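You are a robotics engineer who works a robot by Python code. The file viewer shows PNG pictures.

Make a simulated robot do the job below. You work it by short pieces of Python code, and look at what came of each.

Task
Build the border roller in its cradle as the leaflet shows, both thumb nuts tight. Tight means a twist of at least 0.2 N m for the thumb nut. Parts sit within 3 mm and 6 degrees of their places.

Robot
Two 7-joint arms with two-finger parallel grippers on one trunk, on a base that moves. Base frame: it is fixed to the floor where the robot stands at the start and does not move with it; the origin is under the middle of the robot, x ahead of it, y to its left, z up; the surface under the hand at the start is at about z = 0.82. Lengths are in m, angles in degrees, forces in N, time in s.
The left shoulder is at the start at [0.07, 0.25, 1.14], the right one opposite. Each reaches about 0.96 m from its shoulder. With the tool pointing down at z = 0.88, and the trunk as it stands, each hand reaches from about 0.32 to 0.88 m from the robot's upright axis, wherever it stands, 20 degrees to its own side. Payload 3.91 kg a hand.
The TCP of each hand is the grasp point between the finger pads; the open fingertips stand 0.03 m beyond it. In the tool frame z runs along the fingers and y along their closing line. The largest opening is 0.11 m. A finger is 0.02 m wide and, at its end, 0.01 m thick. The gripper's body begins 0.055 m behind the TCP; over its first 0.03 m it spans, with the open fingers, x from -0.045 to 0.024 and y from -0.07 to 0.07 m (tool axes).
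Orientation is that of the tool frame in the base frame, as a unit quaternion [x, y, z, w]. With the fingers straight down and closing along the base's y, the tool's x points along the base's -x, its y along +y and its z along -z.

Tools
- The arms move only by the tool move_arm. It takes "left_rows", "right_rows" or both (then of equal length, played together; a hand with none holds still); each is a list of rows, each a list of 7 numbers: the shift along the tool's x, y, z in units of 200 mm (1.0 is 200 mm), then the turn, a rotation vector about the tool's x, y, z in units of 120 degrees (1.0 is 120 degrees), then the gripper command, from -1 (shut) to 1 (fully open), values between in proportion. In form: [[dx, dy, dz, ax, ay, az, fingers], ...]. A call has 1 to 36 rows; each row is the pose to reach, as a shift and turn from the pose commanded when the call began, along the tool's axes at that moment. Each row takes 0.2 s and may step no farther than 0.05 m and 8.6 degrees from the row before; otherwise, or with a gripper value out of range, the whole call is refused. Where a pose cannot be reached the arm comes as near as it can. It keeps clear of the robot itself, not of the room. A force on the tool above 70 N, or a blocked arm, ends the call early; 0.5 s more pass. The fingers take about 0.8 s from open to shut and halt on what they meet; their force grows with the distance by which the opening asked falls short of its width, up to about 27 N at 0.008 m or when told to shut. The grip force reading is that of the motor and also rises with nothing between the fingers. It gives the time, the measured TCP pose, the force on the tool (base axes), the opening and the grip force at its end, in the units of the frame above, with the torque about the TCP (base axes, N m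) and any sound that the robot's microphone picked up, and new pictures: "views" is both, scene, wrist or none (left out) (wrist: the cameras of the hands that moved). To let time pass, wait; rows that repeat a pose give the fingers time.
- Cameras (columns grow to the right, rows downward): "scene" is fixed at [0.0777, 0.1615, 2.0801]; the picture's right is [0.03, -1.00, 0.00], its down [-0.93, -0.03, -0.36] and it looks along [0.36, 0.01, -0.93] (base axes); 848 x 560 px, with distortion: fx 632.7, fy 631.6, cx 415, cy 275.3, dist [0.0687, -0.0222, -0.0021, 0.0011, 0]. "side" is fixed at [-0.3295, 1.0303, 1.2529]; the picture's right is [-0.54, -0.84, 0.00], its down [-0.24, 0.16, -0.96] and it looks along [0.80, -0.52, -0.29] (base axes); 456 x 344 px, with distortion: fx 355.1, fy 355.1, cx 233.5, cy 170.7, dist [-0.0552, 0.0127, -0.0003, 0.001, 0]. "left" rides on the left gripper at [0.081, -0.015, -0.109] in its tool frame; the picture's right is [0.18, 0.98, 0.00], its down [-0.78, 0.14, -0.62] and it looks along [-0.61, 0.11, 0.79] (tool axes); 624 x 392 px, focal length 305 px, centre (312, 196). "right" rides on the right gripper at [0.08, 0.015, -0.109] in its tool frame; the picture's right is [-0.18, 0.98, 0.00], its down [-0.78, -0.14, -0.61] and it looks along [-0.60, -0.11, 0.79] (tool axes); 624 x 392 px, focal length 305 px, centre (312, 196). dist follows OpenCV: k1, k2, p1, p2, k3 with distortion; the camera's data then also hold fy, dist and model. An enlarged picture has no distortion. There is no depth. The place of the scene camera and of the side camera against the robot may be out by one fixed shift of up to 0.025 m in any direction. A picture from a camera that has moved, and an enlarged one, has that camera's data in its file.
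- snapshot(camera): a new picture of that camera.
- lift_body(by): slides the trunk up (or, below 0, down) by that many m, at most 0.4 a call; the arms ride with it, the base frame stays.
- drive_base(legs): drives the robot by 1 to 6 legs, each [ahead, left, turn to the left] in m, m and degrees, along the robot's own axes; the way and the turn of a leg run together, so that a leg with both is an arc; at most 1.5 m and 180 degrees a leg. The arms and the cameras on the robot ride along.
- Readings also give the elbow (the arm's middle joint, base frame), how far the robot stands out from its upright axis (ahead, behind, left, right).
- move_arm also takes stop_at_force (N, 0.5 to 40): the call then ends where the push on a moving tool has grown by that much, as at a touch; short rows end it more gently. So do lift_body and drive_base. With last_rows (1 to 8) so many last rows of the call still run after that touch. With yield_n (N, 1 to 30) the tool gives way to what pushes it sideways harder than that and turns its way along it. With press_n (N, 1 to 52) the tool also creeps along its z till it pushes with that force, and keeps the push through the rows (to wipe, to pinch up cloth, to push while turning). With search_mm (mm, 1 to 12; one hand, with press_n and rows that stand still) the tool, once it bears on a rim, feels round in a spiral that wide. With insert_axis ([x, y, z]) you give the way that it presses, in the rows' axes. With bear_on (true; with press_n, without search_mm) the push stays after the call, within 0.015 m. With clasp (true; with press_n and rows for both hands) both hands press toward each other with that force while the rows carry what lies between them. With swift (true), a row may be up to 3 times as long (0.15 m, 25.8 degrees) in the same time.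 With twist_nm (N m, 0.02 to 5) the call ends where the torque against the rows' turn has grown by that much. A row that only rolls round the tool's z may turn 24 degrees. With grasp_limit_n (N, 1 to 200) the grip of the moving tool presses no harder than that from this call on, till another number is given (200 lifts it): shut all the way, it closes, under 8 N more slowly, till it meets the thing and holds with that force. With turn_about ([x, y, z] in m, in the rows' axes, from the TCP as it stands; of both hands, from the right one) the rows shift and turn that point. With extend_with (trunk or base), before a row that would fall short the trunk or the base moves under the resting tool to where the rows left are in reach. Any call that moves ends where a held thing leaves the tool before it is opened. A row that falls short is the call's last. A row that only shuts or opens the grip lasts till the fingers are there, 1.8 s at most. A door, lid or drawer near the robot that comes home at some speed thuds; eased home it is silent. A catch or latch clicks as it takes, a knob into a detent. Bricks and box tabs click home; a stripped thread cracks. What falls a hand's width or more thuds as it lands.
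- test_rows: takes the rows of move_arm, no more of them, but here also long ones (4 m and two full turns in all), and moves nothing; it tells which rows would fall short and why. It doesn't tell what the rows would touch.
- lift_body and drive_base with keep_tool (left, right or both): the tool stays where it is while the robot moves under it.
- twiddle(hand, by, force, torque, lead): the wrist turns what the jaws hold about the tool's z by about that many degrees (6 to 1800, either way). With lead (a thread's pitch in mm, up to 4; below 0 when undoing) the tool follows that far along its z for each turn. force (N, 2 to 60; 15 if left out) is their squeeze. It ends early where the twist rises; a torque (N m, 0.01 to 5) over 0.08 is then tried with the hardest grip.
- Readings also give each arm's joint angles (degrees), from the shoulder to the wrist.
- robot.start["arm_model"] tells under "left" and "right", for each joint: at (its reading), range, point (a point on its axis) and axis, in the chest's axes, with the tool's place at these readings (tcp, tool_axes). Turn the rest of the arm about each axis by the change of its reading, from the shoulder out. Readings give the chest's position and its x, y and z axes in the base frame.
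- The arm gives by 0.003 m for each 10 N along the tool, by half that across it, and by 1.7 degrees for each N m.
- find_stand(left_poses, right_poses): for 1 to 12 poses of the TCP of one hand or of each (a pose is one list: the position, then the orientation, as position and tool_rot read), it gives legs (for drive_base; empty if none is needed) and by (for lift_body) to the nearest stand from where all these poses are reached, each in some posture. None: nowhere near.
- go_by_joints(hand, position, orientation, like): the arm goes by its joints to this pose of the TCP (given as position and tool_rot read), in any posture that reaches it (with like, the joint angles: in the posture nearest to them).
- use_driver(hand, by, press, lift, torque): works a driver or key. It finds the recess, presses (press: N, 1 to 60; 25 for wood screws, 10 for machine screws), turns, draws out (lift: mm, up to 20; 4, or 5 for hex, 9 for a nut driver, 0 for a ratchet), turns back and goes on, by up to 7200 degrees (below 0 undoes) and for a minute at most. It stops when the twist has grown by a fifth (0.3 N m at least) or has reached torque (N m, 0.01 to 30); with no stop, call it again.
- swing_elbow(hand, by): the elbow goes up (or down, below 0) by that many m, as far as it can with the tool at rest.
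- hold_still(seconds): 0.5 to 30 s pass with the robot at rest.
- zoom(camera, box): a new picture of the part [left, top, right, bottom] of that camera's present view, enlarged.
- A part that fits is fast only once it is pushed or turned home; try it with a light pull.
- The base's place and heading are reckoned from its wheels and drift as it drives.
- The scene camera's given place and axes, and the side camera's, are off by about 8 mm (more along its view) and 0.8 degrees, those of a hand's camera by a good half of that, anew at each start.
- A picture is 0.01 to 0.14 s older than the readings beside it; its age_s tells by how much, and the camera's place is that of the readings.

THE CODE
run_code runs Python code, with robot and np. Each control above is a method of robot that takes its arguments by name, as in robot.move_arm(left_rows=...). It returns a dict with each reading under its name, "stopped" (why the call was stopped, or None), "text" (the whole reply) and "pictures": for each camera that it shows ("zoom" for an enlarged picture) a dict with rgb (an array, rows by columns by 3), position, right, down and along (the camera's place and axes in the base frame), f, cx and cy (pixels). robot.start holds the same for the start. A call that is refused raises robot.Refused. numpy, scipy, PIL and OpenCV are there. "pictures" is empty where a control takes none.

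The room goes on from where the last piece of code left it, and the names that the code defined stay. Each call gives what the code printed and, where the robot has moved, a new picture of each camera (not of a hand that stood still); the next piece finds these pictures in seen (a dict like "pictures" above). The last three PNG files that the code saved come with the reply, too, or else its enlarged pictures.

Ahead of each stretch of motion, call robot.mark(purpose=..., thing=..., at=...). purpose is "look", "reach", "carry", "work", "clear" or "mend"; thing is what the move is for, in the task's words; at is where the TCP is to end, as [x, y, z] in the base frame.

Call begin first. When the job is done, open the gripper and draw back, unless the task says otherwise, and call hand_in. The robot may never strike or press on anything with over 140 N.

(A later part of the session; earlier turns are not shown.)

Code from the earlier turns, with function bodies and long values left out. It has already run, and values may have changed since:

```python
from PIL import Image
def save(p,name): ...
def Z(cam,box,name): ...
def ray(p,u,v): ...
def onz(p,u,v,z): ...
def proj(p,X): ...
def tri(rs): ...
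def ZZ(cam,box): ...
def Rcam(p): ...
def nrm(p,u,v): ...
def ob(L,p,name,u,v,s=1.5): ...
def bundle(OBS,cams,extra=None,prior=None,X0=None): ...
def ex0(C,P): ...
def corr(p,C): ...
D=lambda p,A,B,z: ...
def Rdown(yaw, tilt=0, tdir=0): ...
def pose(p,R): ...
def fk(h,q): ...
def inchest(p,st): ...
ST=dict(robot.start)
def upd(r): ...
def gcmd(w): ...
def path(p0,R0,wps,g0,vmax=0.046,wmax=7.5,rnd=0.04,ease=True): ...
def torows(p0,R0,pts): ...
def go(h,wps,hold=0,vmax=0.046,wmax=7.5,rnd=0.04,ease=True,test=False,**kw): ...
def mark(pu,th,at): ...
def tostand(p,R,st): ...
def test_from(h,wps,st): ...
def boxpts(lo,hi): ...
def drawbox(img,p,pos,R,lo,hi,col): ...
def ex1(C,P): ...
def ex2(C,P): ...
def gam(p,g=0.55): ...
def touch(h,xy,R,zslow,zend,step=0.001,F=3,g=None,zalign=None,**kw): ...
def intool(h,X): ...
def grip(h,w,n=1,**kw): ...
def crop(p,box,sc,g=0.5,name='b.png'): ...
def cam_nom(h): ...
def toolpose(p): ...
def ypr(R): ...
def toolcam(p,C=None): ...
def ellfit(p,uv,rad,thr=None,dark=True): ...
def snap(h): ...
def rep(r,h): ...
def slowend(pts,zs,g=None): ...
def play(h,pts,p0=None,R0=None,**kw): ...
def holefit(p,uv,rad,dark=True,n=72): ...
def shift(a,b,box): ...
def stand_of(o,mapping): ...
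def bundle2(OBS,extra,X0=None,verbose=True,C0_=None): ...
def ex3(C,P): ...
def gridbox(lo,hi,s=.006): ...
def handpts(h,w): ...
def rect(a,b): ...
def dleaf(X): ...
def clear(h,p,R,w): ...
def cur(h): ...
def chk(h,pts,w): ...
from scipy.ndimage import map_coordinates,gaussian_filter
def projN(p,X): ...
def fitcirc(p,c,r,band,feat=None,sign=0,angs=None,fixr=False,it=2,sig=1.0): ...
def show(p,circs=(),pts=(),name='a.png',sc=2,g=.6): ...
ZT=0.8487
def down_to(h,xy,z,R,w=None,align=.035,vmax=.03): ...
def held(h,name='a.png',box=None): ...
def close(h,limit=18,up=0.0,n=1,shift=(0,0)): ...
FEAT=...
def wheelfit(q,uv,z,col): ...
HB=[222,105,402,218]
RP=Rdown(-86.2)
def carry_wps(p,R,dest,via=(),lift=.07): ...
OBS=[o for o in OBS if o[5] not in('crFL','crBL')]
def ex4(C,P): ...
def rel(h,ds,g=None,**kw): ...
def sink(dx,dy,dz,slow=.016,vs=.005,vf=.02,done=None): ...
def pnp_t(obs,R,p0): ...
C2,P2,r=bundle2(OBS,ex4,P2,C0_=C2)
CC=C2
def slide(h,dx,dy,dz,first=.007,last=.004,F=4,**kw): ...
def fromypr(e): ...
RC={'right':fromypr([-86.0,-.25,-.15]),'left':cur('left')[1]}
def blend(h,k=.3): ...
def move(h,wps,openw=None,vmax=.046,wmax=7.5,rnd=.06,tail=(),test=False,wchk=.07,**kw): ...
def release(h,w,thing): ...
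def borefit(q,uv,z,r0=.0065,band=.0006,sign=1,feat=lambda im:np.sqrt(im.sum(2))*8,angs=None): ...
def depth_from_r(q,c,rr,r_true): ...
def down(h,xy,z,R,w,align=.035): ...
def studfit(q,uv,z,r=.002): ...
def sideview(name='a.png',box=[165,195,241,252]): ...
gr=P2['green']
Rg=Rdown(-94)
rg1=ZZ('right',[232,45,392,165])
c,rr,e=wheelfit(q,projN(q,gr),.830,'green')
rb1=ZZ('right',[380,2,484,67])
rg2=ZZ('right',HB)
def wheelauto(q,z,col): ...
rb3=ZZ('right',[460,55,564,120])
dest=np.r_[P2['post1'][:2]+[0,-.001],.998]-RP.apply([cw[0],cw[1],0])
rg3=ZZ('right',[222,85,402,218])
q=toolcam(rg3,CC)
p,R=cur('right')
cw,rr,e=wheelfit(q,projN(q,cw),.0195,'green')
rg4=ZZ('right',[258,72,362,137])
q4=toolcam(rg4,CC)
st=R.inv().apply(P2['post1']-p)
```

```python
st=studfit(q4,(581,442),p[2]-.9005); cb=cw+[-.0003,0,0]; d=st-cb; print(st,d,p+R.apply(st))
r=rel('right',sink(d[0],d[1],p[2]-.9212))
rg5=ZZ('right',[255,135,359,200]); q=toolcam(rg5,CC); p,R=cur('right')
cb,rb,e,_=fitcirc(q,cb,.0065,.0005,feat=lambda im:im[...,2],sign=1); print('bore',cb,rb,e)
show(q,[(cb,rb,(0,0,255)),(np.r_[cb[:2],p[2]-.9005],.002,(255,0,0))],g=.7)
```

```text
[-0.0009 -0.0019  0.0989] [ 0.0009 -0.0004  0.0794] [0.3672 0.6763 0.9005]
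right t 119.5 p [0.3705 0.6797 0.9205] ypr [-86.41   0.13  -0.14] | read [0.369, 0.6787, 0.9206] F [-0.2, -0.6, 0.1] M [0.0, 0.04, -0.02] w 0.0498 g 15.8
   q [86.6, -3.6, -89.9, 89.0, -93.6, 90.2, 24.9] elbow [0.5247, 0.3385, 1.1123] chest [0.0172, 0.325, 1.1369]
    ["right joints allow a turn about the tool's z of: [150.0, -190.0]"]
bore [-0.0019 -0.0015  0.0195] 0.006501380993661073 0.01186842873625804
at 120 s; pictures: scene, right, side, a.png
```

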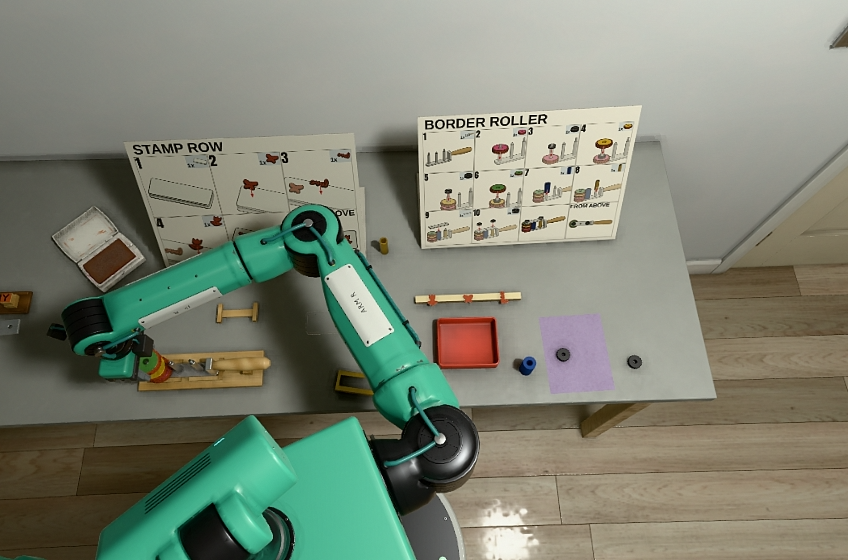

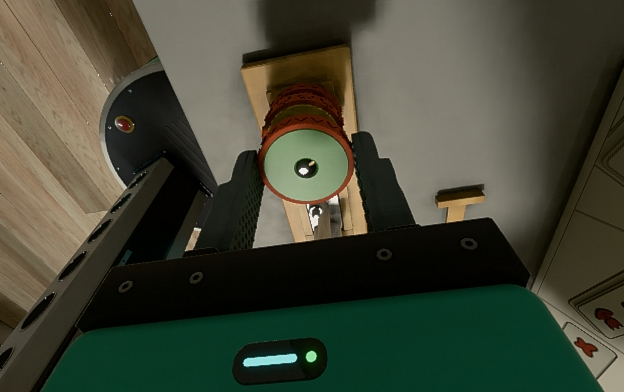

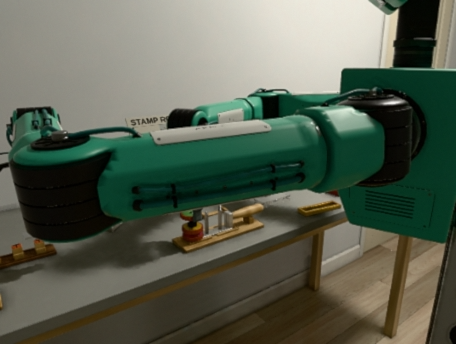

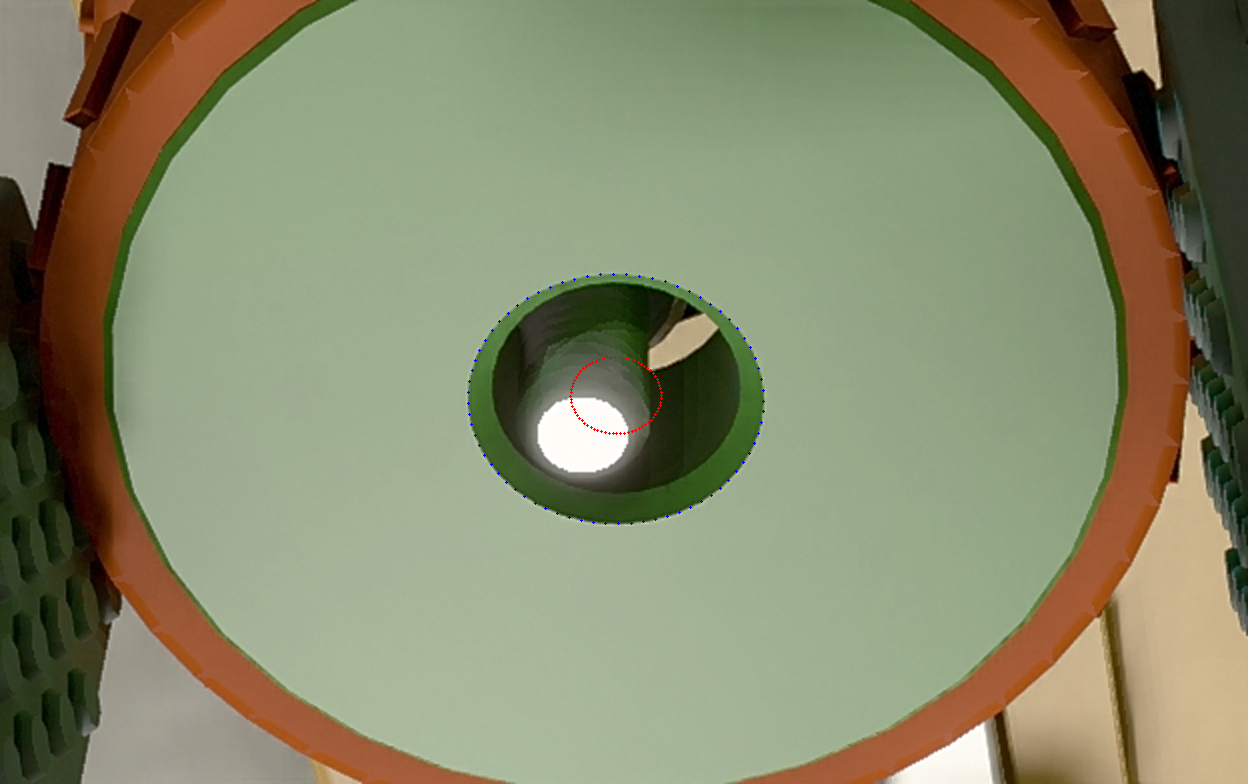

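```python
st=studfit(q,(582,435),p[2]-.9005); d=st-cb; print(d)
mark('work','green wheel',(p[0],p[1],.906))
zs=[.0003,.001,.0025,.004,.006,.008,.010,.012,.013,.014,.015,.016,.017,.018,.019,.020]
r=rel('right',[(d[0]*.95,d[1],z) for z in zs],stop_at_force=7); sideview();
rg6=ZZ('right',[255,135,359,200]); save(rg6,'b.png')
```

```text
[-0.0018 -0.0019  0.0005]
right t 123.0 p [0.3691 0.6774 0.9063] ypr [-86.43   0.06  -0.02] | read [0.3678, 0.6761, 0.9068] F [-0.4, 0.3, -0.2] M [0.05, 0.0, -0.01] w 0.0498 g 16.1
   q [85.5, -3.4, -90.9, 89.6, -94.7, 89.2, 25.3] elbow [0.5229, 0.3391, 1.1055] chest [0.0171, 0.325, 1.1368]
    ["right joints allow a turn about the tool's z of: [150.0, -190.0]", "stopped in row 15 (right hand): the force on the tool changed by as much as was asked; the commanded pose now lies on the row's line, as far along as the tool got"]
at 123 s; pictures: scene, right, side, a.png, b.png
```

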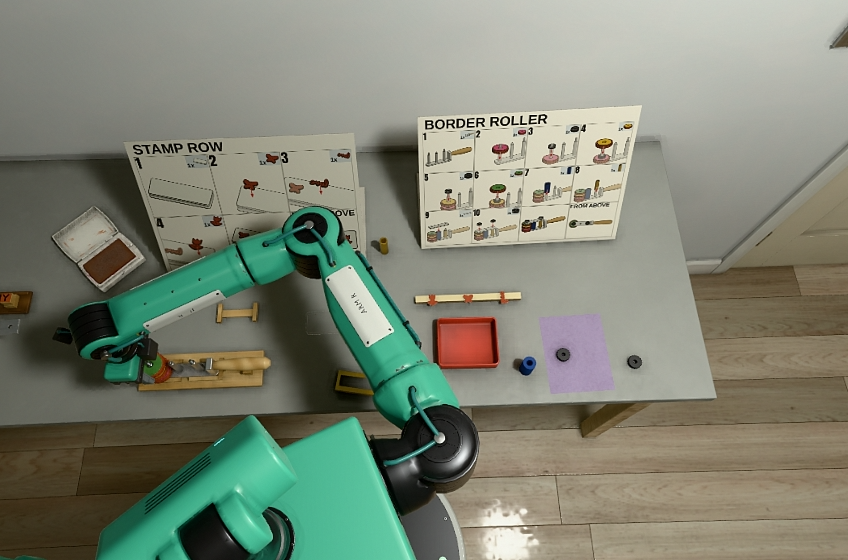

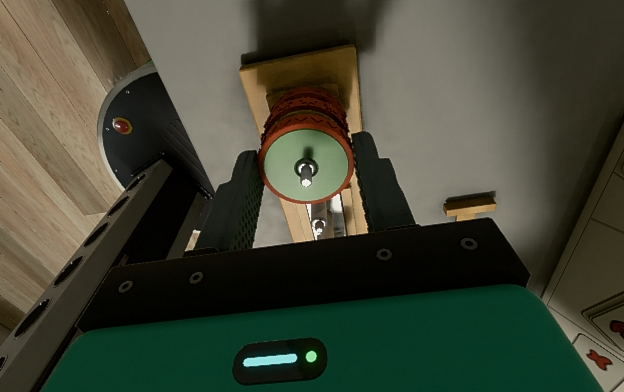

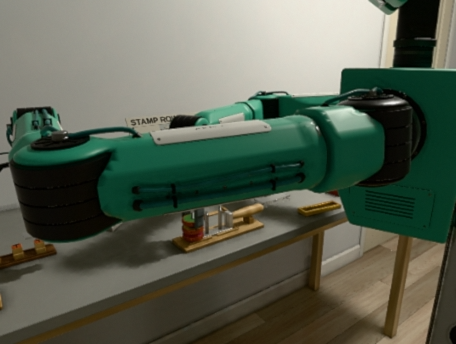

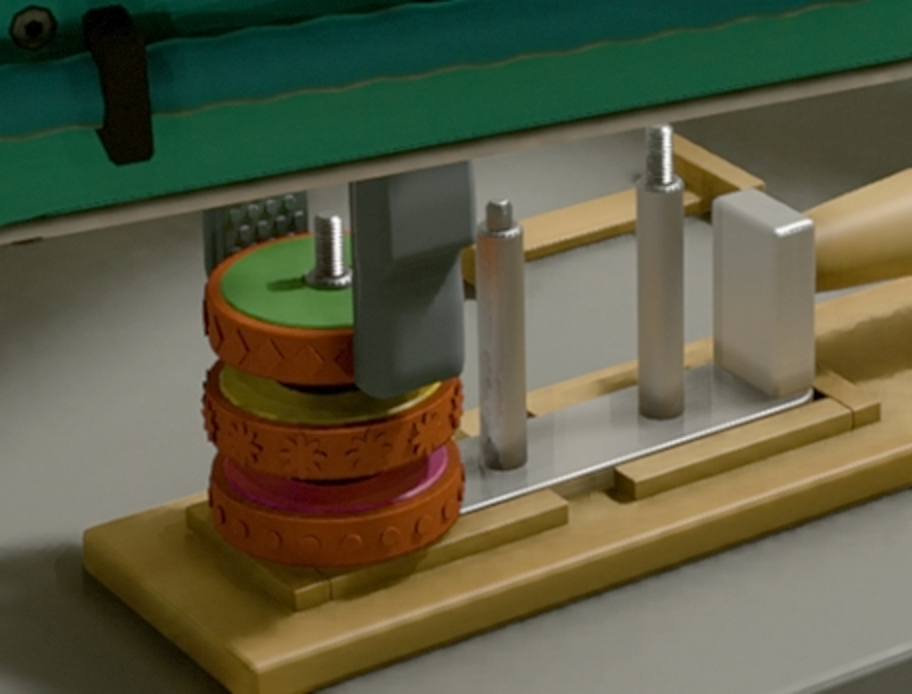

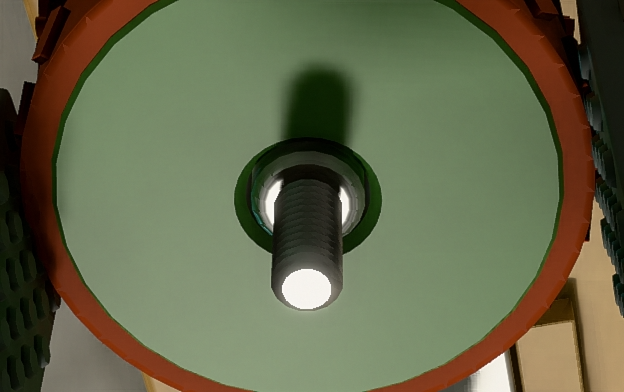

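```python
for pic in(rb1,rb3):
    q=corr(pic,CC); c0=onz(q,*((350,238) if pic is rb1 else (327,222)),.8705)
    c,rr,e,_=fitcirc(q,c0,.0065,.0005,feat=lambda im:im[...,0],sign=1,it=3); print('brass',c,rr,e); ob(OBS,pic,'brass',*projN(q,c),s=1.5)
C2,P2,r=bundle2(OBS,ex4,P2,C0_=C2); CC=C2
for n in('post1','post2','post3','blue','brass','nut1','nut2','stBR','bdBL'): print(n,P2[n])
LEAF=[rect(P2['bdBL'],P2['bdBR']),rect(P2['stBL'],P2['stBR'])]
p,R=cur('right'); bl=P2['blue']
wps=[(np.r_[p[:2],.985],None,.062),((.49,.28,1.0),None,.05),((.46,.03,.99),None,.042),(np.r_[bl[:2],.955],RP,.042)]
move('right',wps+[(np.r_[bl[:2],.878],RP,.042)],rnd=.05,test=True);
```

```text
brass [0.6471 0.2477 0.8705] 0.006527363502663867 0.017762724127669036
brass [0.6468 0.2472 0.8705] 0.006462543221606608 0.015711535356842728
scene [0.0005 0.0077 0.0072] [ 1.1396 -0.1886  0.2638]
side [ 0.0121  0.0099 -0.0003] [-0.1315  0.0809 -0.3669]
left [-0.0004 -0.001   0.0007] [ 0.1365 -0.3779  0.3015]
right [ 0.0006  0.0015 -0.0086] [0.1124 0.3714 0.2466]
drift [[ 0.0015 -0.0015]
 [ 0.0002  0.0014]] [-0.1697 -0.498 ]
rms 0.4079435061313191 [('scene', 'stBL', array([0.7, 3.3])), ('side', 'stBL', array([-1.2,  0.6]))]
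post1 [0.3683 0.6783 0.9008]
post2 [0.3714 0.6384 0.894 ]
post3 [0.3738 0.5985 0.9007]
blue [ 0.3919 -0.0467  0.8717]
brass [0.6478 0.2475 0.8704]
nut1 [ 0.4225 -0.1223  0.83  ]
nut2 [ 0.4115 -0.2621  0.8299]
stBR [0.6157 0.2851 0.823 ]
bdBL [0.6534 0.168  0.823 ]
23 right hand would fall short: row 20, 21, 22, 23 (row 20: joint 4 at its end (1 is at the shoulder); short by 0.043 m and 0.0 degrees; the last pose is in reach with the trunk moved by 0.05 m; with extend_with the robot looks for a place from which the rows are in reach) leaflets [0.1835 0.1475]
at 123 s; pictures: scene, side
```

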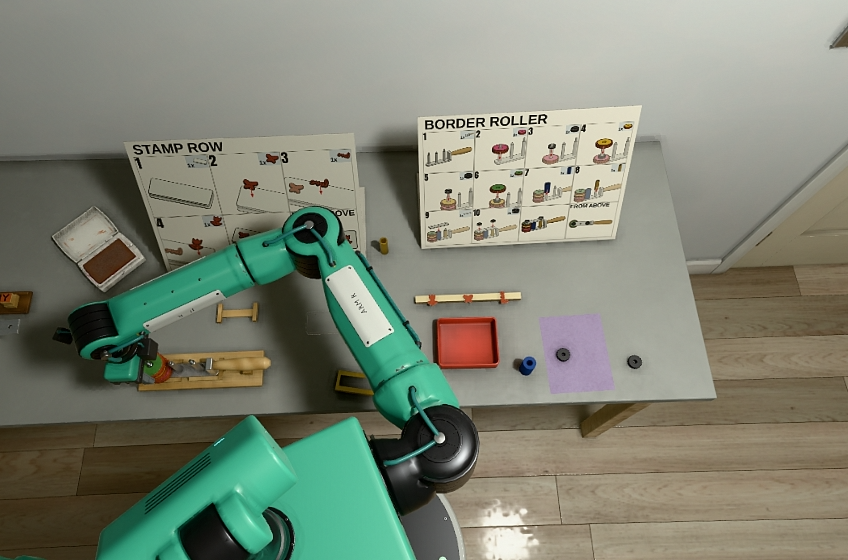

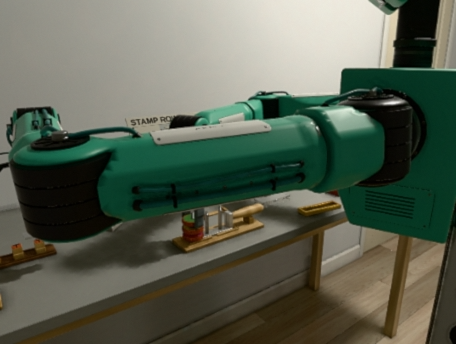

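```python
def emu(h,wps,dz,w=.05,rnd=.05):
    p0,_=cur(h); R0=RC[h]; W=[(np.array(a,float)-[0,0,dz],R,0.) for a,R in wps]
    pts=path(p0,R0,W,0.,rnd=rnd); rows=torows(p0,R0,pts); print(dz,len(rows),robot.test_rows(**{h+'_rows':rows})['text'])
for dz in(.10,.12,.14,.16):
    emu('right',[((.49,.28,1.01),RP),((.47,.02,.975),RP),(np.r_[bl[:2],.945],RP),(np.r_[bl[:2],.878],RP),(np.r_[bl[:2],.93],RP),((.47,.02,.97),RP)],dz)
```

```text
0.1 24 every row is in reach
0.12 24 every row is in reach
0.14 24 every row is in reach
0.16 25 every row is in reach
at 123 s; pictures: scene, side
```

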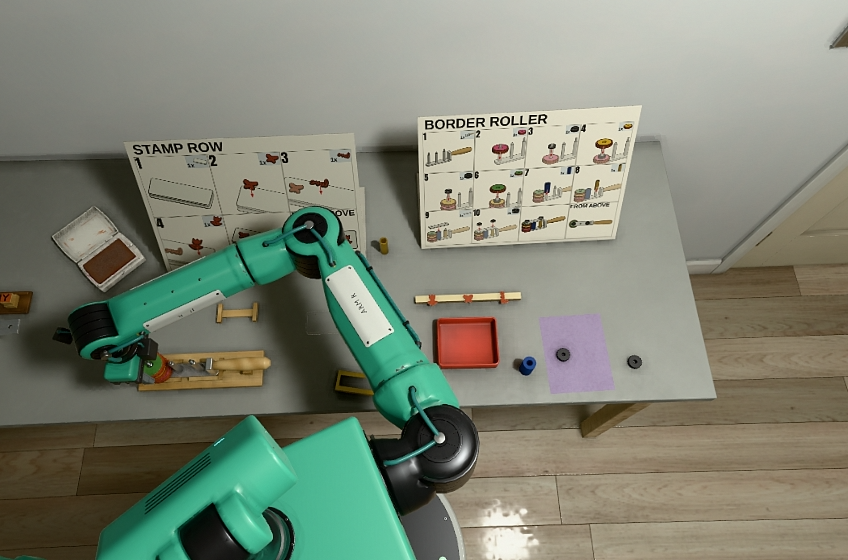

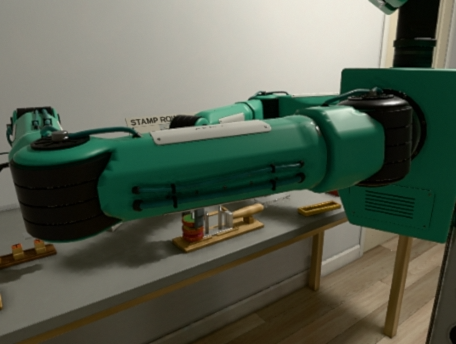

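```python
release('right',.063,'green wheel')
p,R=cur('right'); mark('clear','green wheel',p+[0,0,.12])
r=upd(robot.lift_body(by=0.12)); blend('right'); rep(r,'right')
print('plate',ST['left_width'],ST['left_position'])
rt1=ZZ('right',[250,45,370,160]); save(rt1,'c.png')
mark('reach','blue roller',np.r_[bl[:2],.878])
r=move('right',[((.49,.28,1.01),RP,.05),((.47,.02,.975),RP,.042),(np.r_[bl[:2],.945],RP,.042)],rnd=.08)
uv=proj(corr(snap('right'),CC),bl); ru1=ZZ('right',[int(v) for v in(uv[0]-52,uv[1]-40,uv[0]+52,uv[1]+25)]); q=corr(ru1,CC)
show(q,[(bl,.0065,(0,255,0))],g=.5); sideview('b.png');
```

```text
open 0.0631 [0.0, 0.2, 0.1] None
right t 125.4 p [0.3703 0.6779 1.0253] ypr [-86.47   0.01  -0.18] | read [0.3695, 0.6773, 1.026] F [0.7, -0.7, 0.3] M [0.02, 0.03, 0.01] w 0.0631 g 0.1
   q [85.3, -3.4, -91.1, 89.4, -94.8, 89.1, 25.2] elbow [0.5226, 0.3368, 1.2262] chest [0.0183, 0.3257, 1.258]
plate 0.0277 [0.4244, 0.9754, 1.0582]
19 every row is in reach leaflets [0.1807 0.1537]
right t 130.4 p [ 0.3899 -0.047   0.947 ] ypr [-86.39   0.03   0.3 ] | read [0.3895, -0.0489, 0.9482] F [0.5, 0.3, -0.1] M [0.01, 0.02, 0.01] w 0.042 g 0.1
   q [73.8, 125.7, -109.3, 141.6, -110.6, 62.4, -48.6] elbow [0.1397, -0.2666, 1.3144] chest [0.0181, 0.3218, 1.2582]
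    ["right joints allow a turn about the tool's z of: [240.0, -130.0]"]
at 130 s; pictures: scene, right, left, side, c.png, a.png, b.png
```

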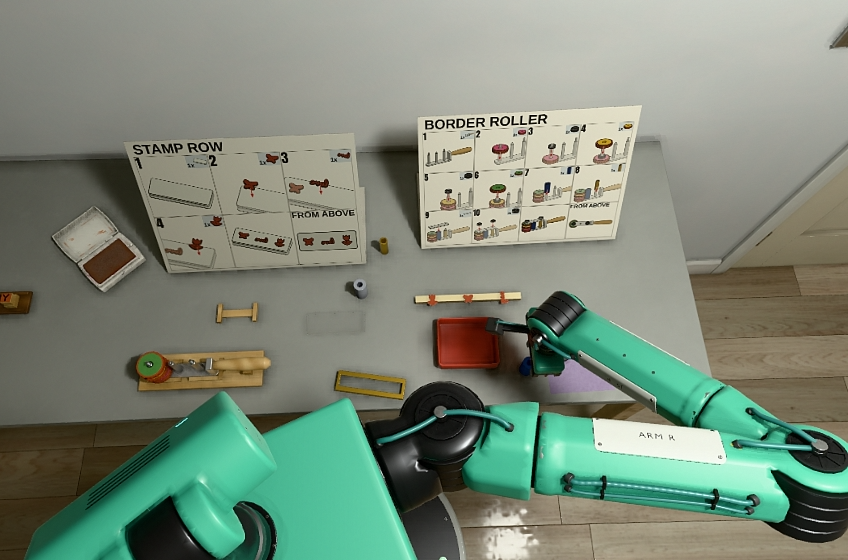

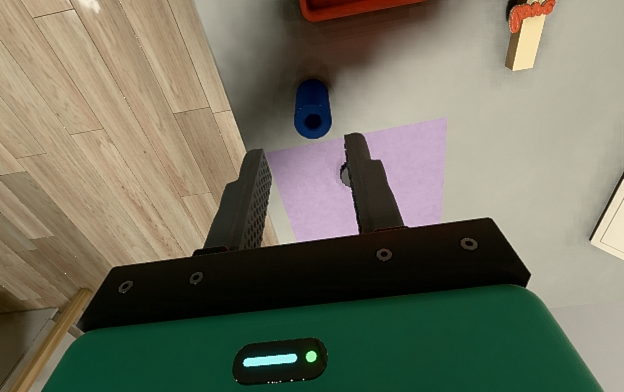

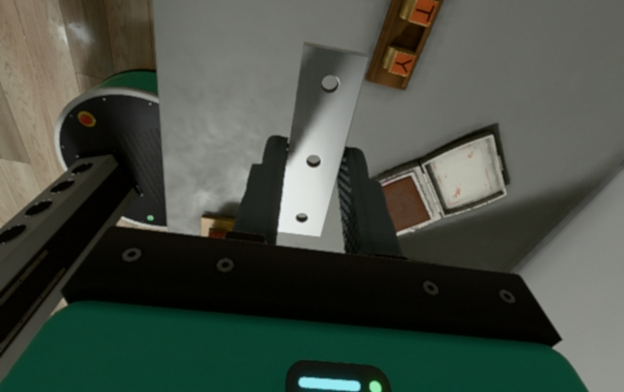

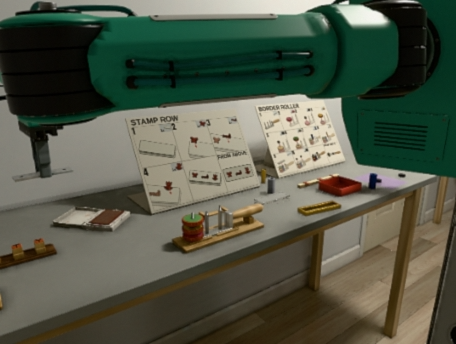

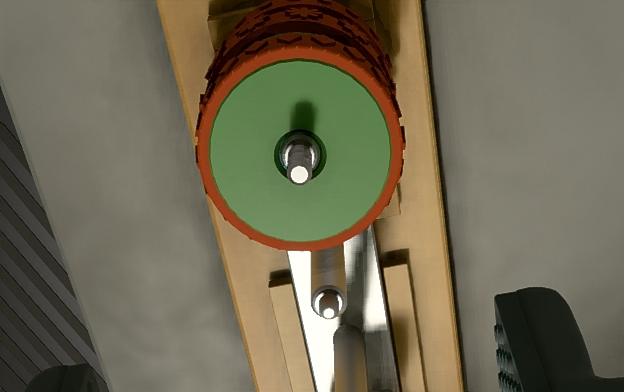

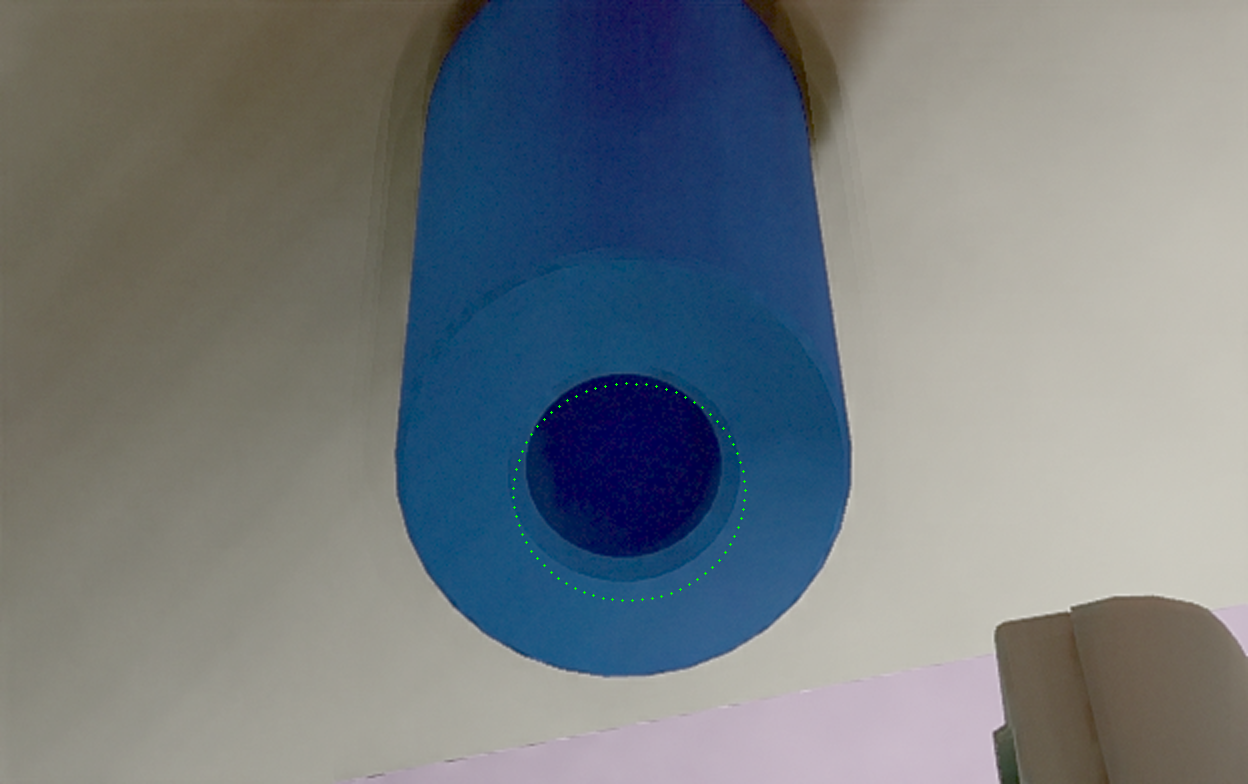

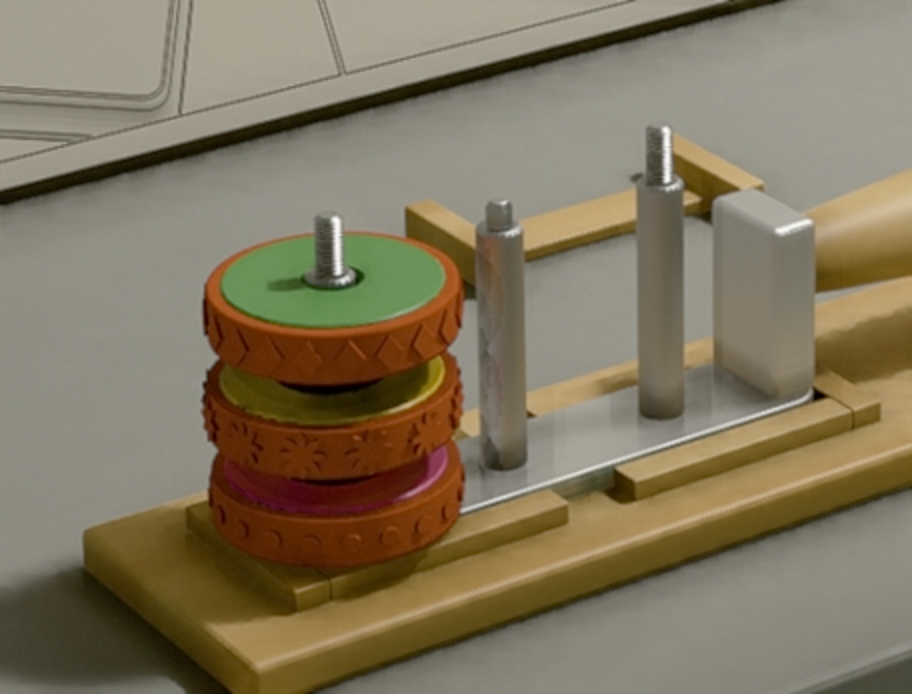

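```python
c=onz(q,624/2-.25,472/2-.25,.8712); print(c)
r=down('right',c-RP.apply([.002,0,0]),.878,RP,.042,align=.04)
ru2=ZZ('right',[250,135,366,215]); q=toolcam(ru2,CC); p,R=cur('right')
show(q,[(np.array([.0026,-.0015,p[2]-.8712]),.0065,(0,255,0))],g=.5)
```

```text
[ 0.3918 -0.0456  0.8712]
5 every row is in reach leaflets [0.2419 0.3309]
right t 131.7 p [ 0.3936 -0.0492  0.8766] ypr [-86.29  -0.03   0.31] | read [0.3923, -0.0508, 0.8777] F [0.4, 0.0, 0.3] M [-0.03, 0.01, 0.01] w 0.042 g 0.1
   q [75.9, 117.6, -123.1, 135.2, -121.3, 54.2, -42.1] elbow [0.1955, -0.2727, 1.29] chest [0.0181, 0.3215, 1.2585]
    ["right joints allow a turn about the tool's z of: [240.0, -140.0]"]
at 132 s; pictures: scene, right, side, a.png
```

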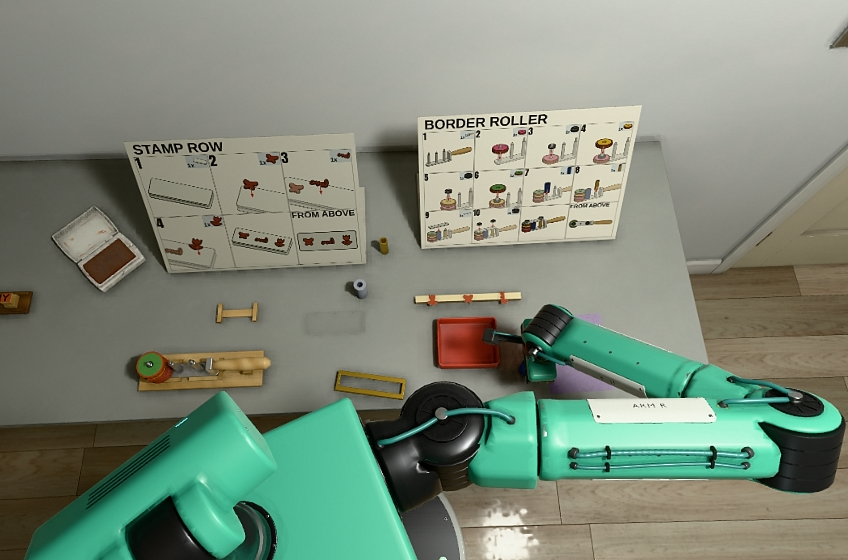

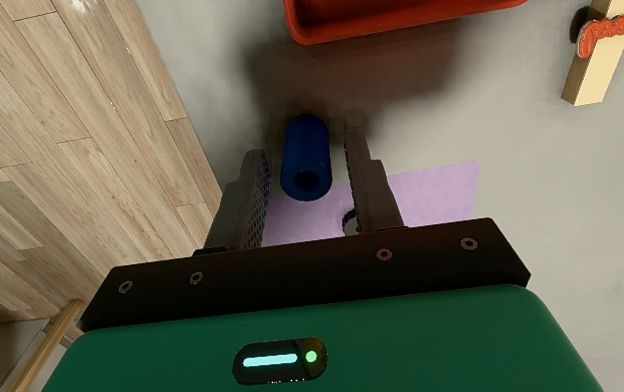

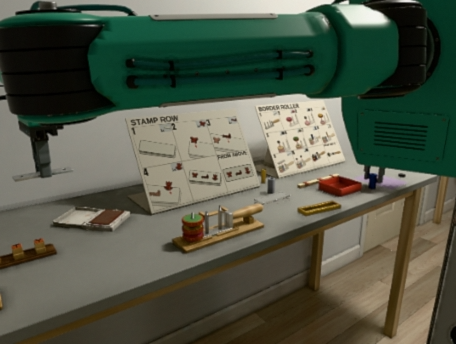

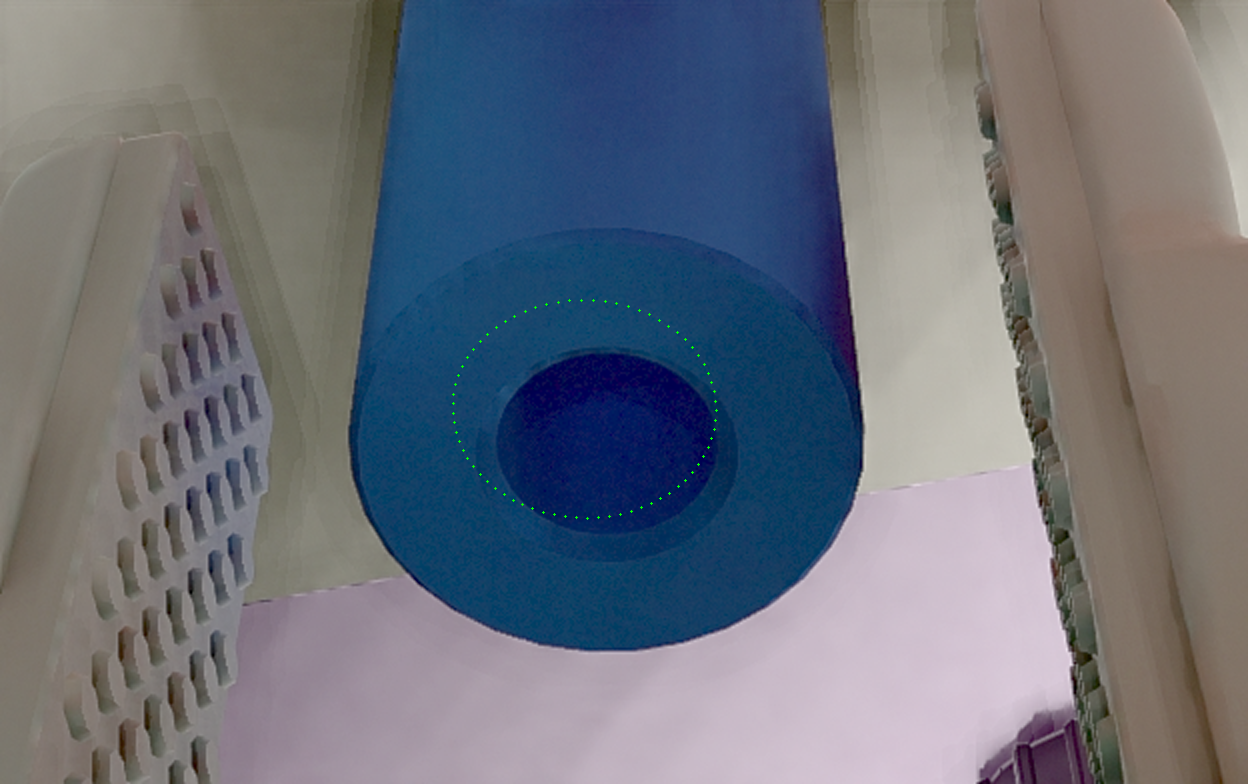

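```python
c=onz(q,607/2-.25,454/2-.25,p[2]-.8712); print(c)
r=close('right',18,shift=(-.0015,c[1]+.0015))
ru3=ZZ('right',[240,108,376,210]); q=toolcam(ru3,CC); p,R=cur('right')
zt=p[2]-.8712; best=None
for x in np.arange(-.002,.005,.001):
    cc,rr,e,_=fitcirc(q,[x,-.0015,zt],.0125,.0012,feat=lambda im:im[...,0],sign=1,angs=np.r_[105:255:3],it=3)
    if best is None or e<best[2]: best=(cc,rr,e)
print(best); cu=best[0]
show(q,[(cu,best[1],(0,255,0)),(cu,.0065,(0,255,0)),(cu+[0,0,.0505],best[1],(255,0,0))],g=.5)
```

```text
[-0.0001 -0.0009  0.0054]
right t 133.3 p [ 0.394  -0.0511  0.8746] ypr [-86.23  -0.08  -0.04] | read [0.3927, -0.0529, 0.875] F [0.0, 0.5, 0.8] M [0.03, 0.02, 0.03] w 0.0248 g 15.4
   q [75.6, 117.6, -122.8, 135.0, -121.4, 54.1, -42.1] elbow [0.1943, -0.2691, 1.2932] chest [0.0183, 0.3217, 1.2584]
    ["right joints allow a turn about the tool's z of: [240.0, -140.0]"]
(array([ 0.003 , -0.001 ,  0.0034]), np.float64(0.012712912162736161), 0.026995584457523578)
at 133 s; pictures: scene, right, side, a.png
```

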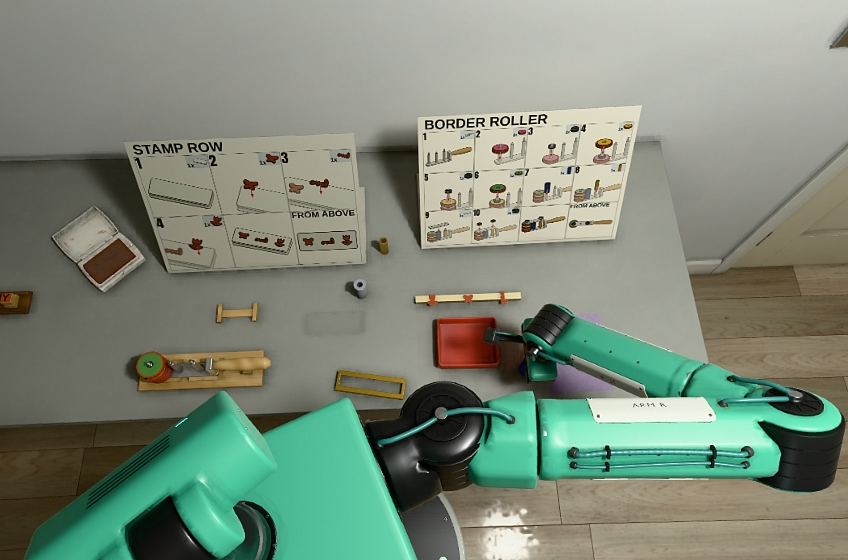

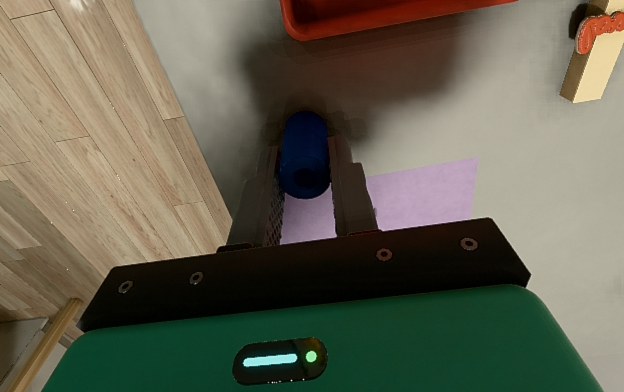

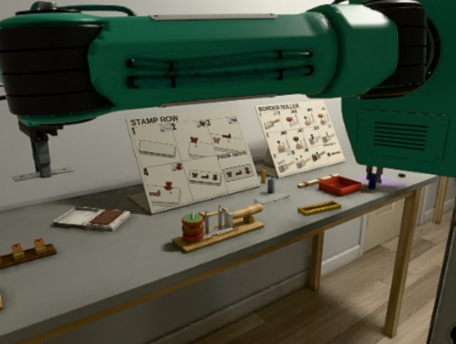

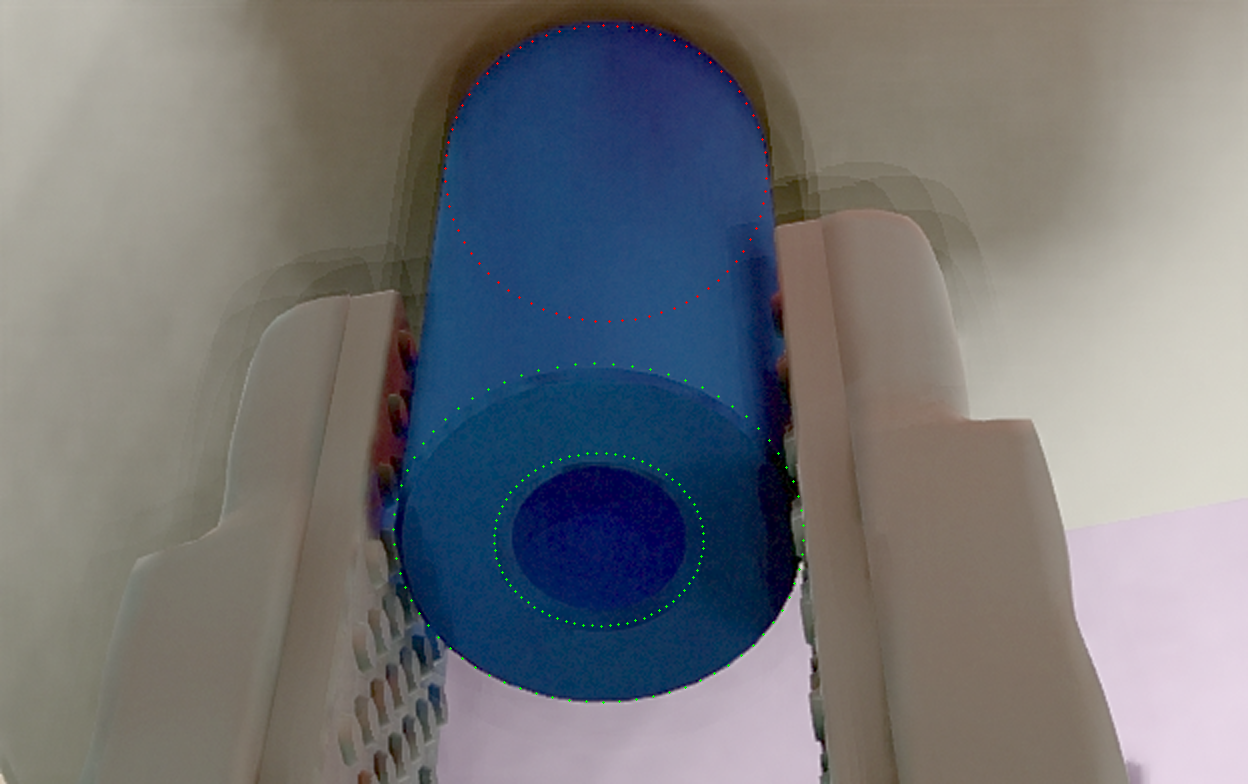

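```python
cu=np.array([.0027,-.0011,.0034])
p,R=cur('right'); dest=np.r_[P2['post2'][:2]+[-.0005,-.0015],.986]-RP.apply([cu[0],cu[1],0])
mark('carry','blue roller',(dest[0],dest[1],.891))
r=move('right',[(np.r_[p[:2],.945],None,None),((.48,.03,.985),None,None),((.49,.28,1.01),None,None),(dest,RP,None)],rnd=.07,vmax=.043,wchk=.03)
ru4=ZZ('right',[240,108,376,210]); q=toolcam(ru4,CC); p,R=cur('right')
show(q,[(cu,.0127,(0,255,0)),(cu,.0065,(0,255,0)),(cu+[0,0,.0505],.0127,(255,0,0))],g=.5)
ru5=ZZ('right',[250,52,366,130]); q5=toolcam(ru5,CC)
show(q5,[(R.inv().apply(P2[n]-p),.002,(255,0,0)) for n in('post1','post2')],name='b.png',g=.7)
```

```text
21 every row is in reach leaflets [0.1962 0.1689]
right t 138.5 p [0.3717 0.6359 0.9855] ypr [-86.19  -0.1   -0.08] | read [0.3707, 0.6341, 0.9865] F [-0.3, 0.2, -0.3] M [-0.02, 0.04, 0.03] w 0.0248 g 15.7
   q [81.2, 2.0, -92.6, 96.8, -99.4, 88.2, 27.3] elbow [0.5372, 0.3029, 1.1946] chest [0.018, 0.325, 1.2545]
    ["right joints allow a turn about the tool's z of: [150.0, -200.0]"]
at 139 s; pictures: scene, right, side, a.png, b.png
```

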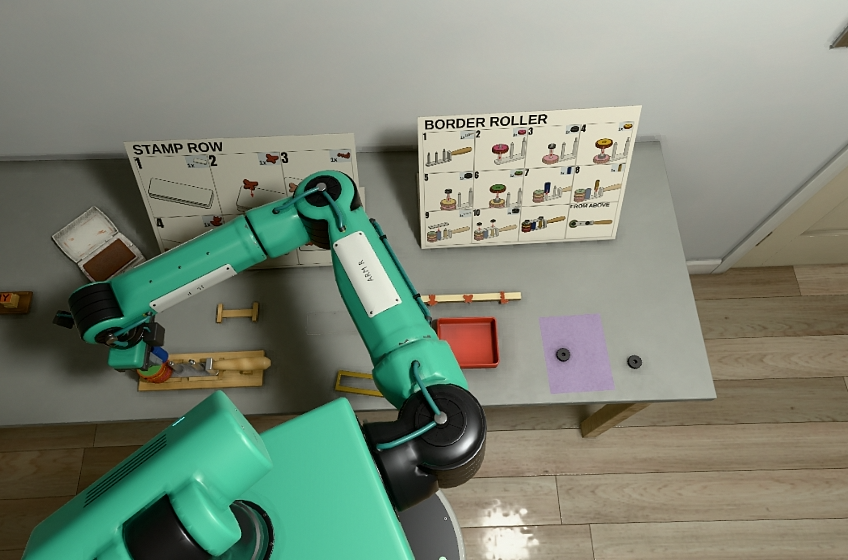

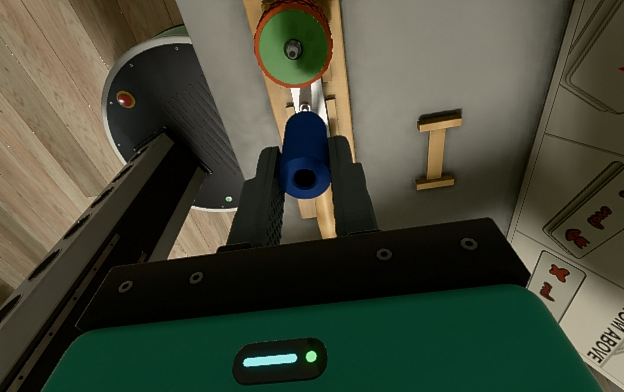

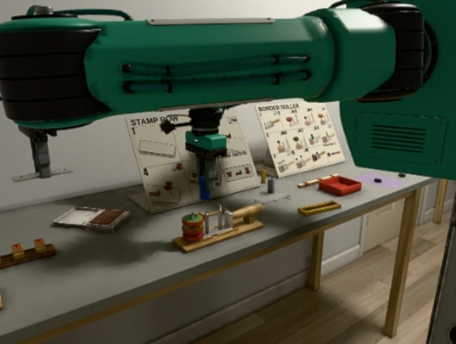

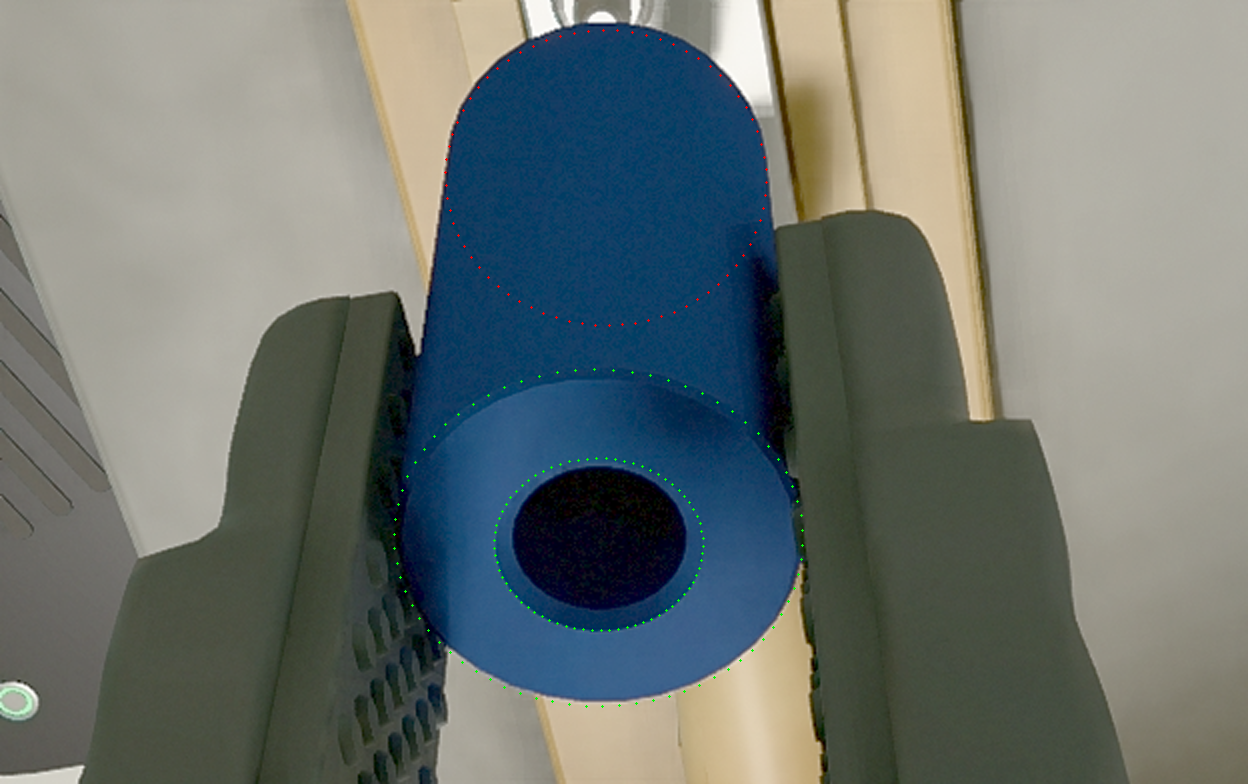

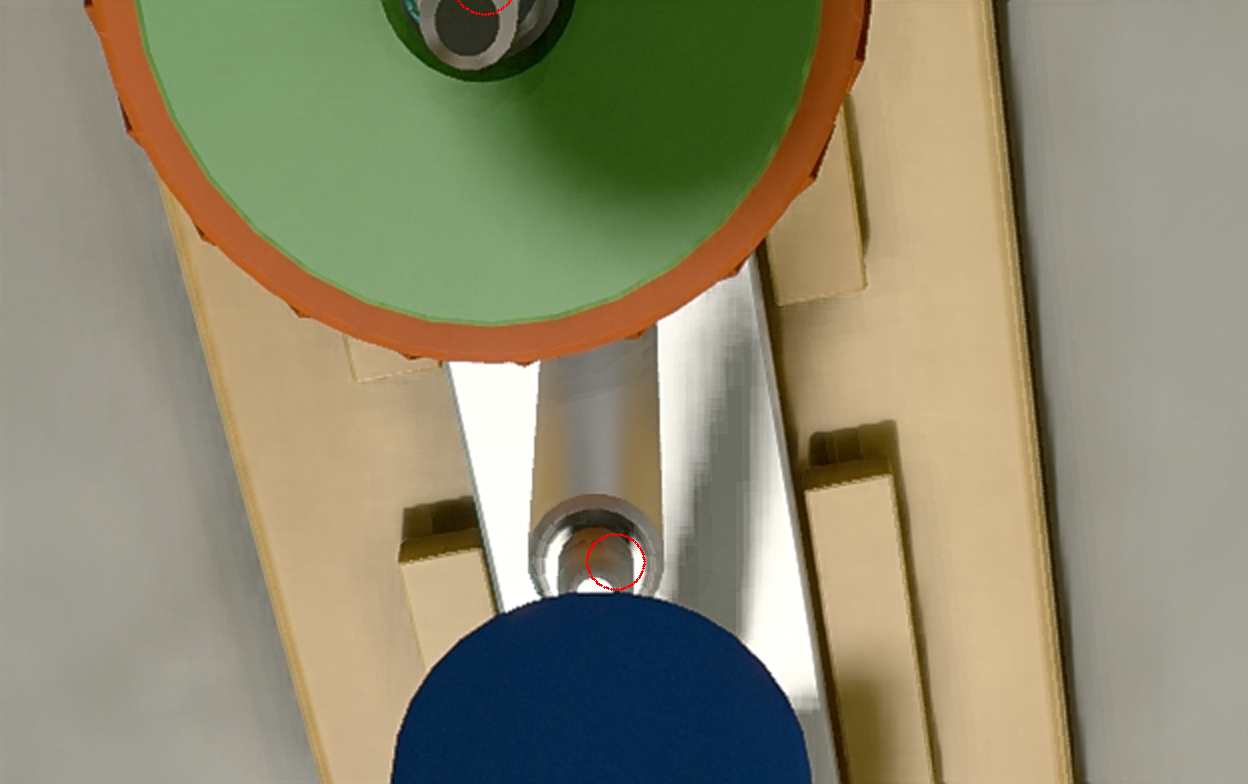

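```python
ru6=ZZ('right',[255,88,359,153]); q6=toolcam(ru6,CC)
cbm,rr,e,_=fitcirc(q6,cu+[0,0,.0508],.0125,.0008,angs=np.r_[-80:81:3],it=3,fixr=True); print('roller bottom',cbm,rr,e)
ctp,r2,e2,_=fitcirc(q,cu,.0065,.0004,angs=np.r_[80:280:3],it=3); print('roller top',ctp,r2,e2)
s0=onz(q5,596/2,560/2,p[2]-.8873); s,r3,e3,_=fitcirc(q6,s0,.005,.0005,angs=np.r_[-110:110:4],it=3,fixr=True); print('post2',s,e3,p+R.apply(s))
s1=onz(q5,468/2,27/2,p[2]-.9008); print('post1',s1,s1-s)
show(q6,[(cbm,.0125,(0,255,0)),(s,.005,(255,0,0))],g=.7)
d=s-cbm; print(d)
r=rel('right',sink(d[0],d[1],p[2]-.0545-.897,slow=.008,vs=.004,vf=.012))
p,R=cur('right'); ru7=ZZ('right',[215,10,395,140]); q7=toolcam(ru7,CC)
ru8=ZZ('right',[245,40,349,105]); Image.fromarray(gam(ru8,.7)).resize((1248,784),Image.BICUBIC).save('b.png'); sideview('c.png',[170,185,246,242]);
```

```text
roller bottom [ 0.0035 -0.0009  0.0542] 0.0125 0.04579476123547143
roller top [ 0.0027 -0.0011  0.0034] 0.006494541200496436 0.02153610029210963
post2 [ 0.0004 -0.0023  0.0982] 0.023527895301951342 [0.3696 0.636  0.8873]
post1 [ 0.0402 -0.0022  0.0847] [ 0.0398  0.     -0.0135]
[-0.0031 -0.0013  0.044 ]
right t 139.8 p [0.3706 0.6329 0.9513] ypr [-86.22  -0.13  -0.2 ] | read [0.3701, 0.6322, 0.9518] F [0.2, 0.2, 0.8] M [0.03, 0.01, 0.0] w 0.0248 g 15.7
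   q [78.8, 2.2, -95.1, 96.2, -102.1, 85.9, 27.1] elbow [0.5371, 0.3017, 1.1749] chest [0.018, 0.325, 1.2545]
    ["right joints allow a turn about the tool's z of: [160.0, -200.0]"]
at 140 s; pictures: scene, right, side, a.png, b.png, c.png
```

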